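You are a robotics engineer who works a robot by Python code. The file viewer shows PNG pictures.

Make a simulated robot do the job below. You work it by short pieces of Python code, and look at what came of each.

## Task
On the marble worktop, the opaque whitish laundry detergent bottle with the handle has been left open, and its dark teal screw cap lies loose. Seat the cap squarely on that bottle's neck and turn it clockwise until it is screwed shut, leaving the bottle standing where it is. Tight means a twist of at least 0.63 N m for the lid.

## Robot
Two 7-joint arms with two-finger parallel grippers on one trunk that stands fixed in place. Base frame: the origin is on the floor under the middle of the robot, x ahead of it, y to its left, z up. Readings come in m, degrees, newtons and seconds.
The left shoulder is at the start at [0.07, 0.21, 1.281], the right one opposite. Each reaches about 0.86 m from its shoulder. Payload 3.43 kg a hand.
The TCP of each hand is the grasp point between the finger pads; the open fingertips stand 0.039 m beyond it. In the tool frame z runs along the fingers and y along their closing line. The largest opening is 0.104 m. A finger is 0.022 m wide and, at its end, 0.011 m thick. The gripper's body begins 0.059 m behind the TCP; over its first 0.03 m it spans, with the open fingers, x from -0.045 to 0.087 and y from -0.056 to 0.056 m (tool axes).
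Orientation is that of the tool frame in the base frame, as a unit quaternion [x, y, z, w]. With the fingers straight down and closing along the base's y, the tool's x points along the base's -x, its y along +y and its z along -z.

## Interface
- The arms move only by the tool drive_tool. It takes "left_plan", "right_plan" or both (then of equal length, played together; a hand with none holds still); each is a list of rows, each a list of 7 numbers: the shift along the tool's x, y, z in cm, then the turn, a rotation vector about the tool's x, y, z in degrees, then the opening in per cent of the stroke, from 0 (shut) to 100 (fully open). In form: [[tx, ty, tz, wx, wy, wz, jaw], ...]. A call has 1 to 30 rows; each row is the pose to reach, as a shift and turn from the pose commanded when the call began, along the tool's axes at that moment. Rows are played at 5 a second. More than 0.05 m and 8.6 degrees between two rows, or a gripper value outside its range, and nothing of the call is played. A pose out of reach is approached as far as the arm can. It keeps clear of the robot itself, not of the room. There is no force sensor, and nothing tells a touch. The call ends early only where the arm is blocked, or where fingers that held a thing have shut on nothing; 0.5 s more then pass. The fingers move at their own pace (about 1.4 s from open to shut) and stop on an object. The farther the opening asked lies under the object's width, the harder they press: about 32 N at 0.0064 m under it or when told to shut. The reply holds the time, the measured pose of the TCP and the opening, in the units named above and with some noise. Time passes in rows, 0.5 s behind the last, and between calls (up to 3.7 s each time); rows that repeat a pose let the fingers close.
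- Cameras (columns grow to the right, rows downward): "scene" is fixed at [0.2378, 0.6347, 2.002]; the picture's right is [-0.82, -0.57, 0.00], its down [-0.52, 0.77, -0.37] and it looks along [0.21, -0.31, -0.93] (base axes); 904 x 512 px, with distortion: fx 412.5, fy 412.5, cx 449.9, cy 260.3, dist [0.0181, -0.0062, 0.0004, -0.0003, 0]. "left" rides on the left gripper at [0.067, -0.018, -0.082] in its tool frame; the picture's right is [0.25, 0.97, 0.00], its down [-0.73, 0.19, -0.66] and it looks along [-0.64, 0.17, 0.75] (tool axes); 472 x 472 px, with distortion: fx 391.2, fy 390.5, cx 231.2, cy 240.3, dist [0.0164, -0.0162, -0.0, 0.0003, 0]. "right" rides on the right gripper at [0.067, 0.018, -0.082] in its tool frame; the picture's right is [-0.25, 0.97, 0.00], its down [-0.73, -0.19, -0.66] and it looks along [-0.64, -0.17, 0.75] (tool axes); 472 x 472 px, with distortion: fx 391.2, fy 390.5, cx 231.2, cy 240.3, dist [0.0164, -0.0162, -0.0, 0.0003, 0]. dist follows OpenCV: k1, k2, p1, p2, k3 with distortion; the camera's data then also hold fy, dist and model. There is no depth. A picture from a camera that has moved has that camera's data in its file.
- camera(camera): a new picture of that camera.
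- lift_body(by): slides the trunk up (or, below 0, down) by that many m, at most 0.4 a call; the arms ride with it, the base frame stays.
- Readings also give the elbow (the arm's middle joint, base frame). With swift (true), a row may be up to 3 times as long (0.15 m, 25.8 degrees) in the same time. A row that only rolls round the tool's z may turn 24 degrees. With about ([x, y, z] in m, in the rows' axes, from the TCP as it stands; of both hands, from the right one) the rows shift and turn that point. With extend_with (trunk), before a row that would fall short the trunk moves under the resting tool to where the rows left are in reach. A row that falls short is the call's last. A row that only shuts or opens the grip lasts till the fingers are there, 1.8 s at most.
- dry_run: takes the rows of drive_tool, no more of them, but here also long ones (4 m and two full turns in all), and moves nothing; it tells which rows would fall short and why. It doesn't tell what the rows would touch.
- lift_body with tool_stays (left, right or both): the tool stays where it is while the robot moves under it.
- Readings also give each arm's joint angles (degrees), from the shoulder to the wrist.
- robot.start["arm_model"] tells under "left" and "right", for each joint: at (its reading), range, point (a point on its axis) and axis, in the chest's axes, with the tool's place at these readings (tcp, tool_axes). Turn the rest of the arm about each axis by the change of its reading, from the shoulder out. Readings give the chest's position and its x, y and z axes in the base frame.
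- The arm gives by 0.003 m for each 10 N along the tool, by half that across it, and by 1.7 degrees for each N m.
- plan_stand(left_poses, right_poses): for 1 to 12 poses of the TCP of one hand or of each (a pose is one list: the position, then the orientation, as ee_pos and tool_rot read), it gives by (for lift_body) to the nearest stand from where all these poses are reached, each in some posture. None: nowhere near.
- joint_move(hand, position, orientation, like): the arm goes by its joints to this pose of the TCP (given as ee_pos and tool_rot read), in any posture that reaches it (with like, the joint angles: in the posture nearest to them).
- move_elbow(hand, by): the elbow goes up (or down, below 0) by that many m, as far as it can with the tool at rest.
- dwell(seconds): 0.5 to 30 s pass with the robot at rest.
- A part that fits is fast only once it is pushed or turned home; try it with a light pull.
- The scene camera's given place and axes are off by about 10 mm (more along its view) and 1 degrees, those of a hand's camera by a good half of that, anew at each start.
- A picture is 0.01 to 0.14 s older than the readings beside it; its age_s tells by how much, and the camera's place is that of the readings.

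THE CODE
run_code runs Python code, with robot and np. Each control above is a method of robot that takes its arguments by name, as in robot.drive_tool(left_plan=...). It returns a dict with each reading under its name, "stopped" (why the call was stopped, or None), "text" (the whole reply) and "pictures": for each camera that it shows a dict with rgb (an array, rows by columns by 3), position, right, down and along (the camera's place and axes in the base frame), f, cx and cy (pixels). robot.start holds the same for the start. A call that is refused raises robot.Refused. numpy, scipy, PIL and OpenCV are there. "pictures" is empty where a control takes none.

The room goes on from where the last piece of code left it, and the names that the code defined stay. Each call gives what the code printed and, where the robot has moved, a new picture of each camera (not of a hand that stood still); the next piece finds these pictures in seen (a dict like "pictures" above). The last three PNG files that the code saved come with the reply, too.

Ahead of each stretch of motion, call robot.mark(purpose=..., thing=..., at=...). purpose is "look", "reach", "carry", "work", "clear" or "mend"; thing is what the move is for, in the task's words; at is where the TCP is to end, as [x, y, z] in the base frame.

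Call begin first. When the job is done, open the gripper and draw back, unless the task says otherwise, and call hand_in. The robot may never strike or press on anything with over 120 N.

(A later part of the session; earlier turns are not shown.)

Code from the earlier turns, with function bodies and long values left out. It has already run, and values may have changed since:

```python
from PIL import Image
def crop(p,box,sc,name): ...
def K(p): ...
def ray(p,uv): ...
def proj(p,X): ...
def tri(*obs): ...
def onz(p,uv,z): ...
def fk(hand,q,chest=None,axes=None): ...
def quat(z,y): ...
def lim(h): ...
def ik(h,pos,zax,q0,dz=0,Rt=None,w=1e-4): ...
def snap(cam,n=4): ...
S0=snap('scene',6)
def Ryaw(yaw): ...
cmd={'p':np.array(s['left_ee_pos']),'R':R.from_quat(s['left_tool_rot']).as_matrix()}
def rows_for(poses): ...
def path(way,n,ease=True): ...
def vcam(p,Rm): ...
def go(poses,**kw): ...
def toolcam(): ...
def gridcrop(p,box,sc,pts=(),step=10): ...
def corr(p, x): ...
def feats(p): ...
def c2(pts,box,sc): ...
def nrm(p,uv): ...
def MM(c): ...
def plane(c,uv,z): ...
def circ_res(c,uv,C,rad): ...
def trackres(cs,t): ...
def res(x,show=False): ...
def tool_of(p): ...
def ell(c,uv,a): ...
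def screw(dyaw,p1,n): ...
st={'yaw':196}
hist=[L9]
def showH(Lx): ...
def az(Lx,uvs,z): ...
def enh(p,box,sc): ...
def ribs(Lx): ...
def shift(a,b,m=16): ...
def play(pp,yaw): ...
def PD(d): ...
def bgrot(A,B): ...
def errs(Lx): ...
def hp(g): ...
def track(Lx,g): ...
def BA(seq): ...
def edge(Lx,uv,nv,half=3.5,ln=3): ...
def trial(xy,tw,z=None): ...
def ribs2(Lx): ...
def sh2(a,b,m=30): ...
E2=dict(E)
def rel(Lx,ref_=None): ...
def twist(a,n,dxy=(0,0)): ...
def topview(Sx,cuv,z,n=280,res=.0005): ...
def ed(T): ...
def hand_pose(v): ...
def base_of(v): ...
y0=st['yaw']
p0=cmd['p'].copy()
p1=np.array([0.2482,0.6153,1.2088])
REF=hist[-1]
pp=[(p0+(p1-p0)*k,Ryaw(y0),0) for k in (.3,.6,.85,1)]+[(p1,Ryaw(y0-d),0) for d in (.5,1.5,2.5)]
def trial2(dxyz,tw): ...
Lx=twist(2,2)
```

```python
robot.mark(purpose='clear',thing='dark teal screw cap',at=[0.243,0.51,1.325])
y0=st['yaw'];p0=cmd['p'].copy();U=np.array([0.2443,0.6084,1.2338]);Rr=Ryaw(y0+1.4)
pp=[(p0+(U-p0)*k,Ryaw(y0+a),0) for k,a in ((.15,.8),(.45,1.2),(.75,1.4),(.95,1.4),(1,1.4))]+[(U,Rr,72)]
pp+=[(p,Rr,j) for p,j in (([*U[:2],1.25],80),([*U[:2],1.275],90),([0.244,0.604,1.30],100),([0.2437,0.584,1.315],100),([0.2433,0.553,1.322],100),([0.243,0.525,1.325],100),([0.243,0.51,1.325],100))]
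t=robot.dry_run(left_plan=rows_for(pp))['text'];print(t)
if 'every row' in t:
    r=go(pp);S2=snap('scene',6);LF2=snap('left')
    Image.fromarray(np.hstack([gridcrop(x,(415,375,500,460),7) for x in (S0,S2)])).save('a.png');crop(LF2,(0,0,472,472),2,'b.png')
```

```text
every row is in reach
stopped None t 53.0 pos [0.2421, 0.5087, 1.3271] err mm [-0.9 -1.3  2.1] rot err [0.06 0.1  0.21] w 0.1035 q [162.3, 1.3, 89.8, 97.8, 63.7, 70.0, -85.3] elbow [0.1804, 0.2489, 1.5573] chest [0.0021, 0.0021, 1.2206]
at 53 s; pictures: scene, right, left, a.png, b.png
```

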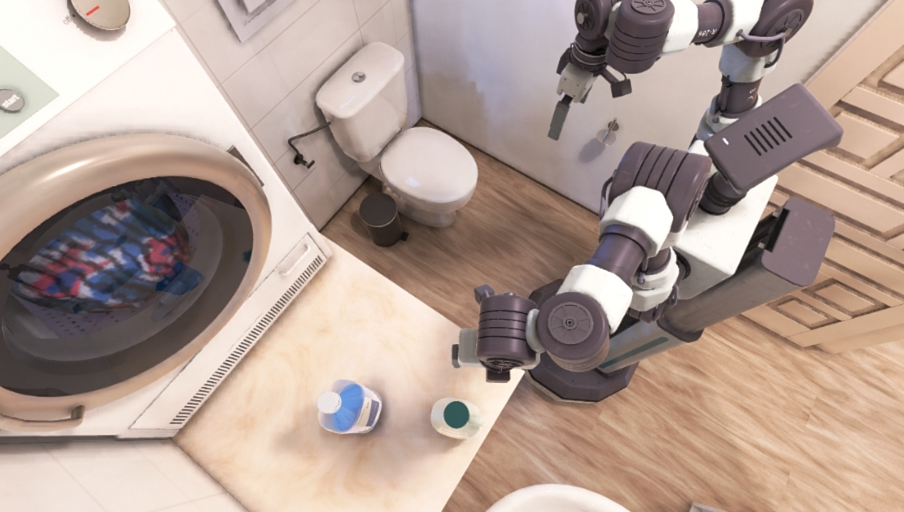

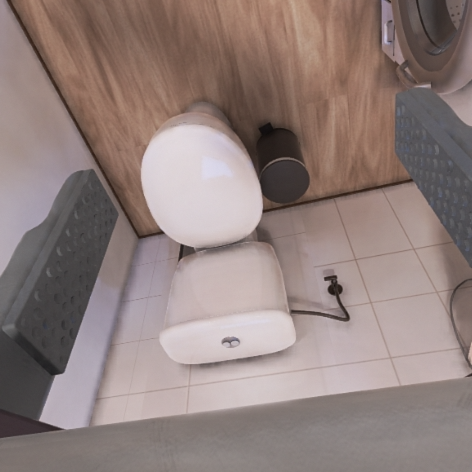

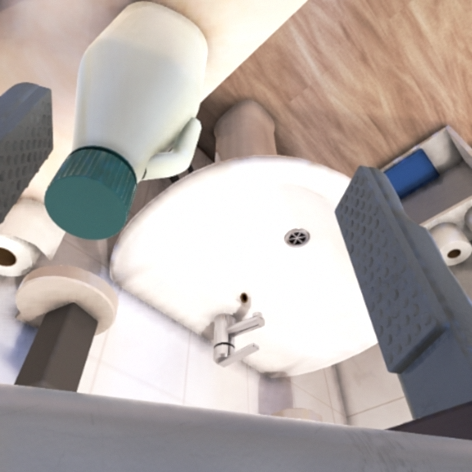

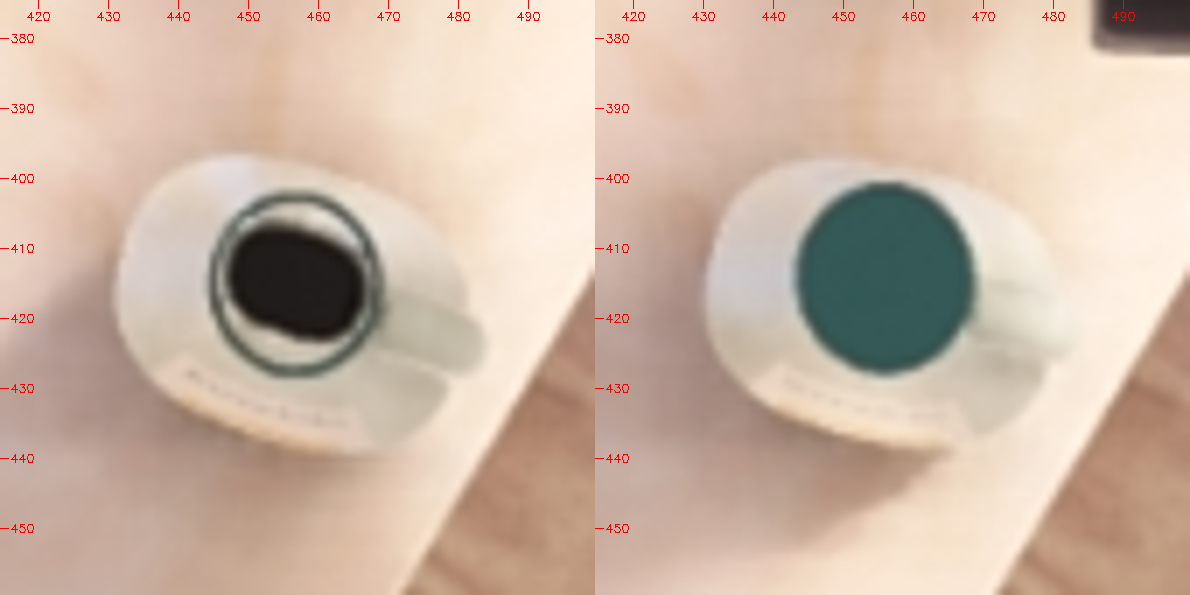

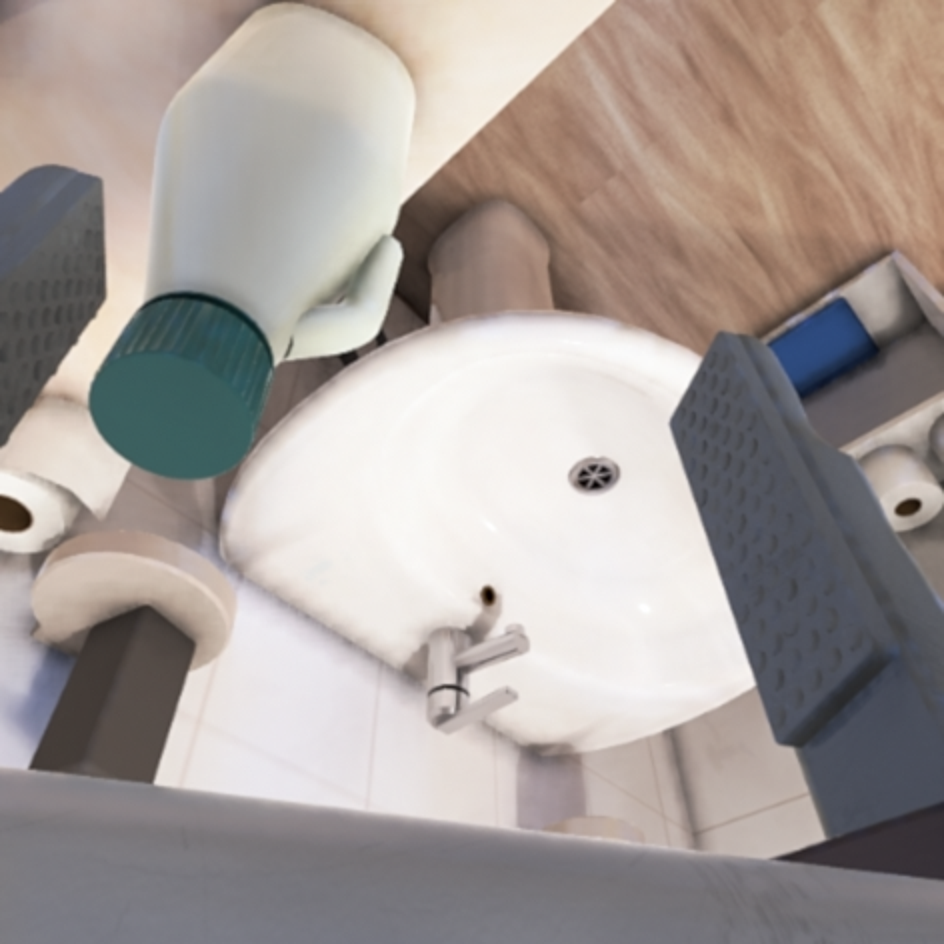

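Request:
hand_in()

```text
Handed in.
```

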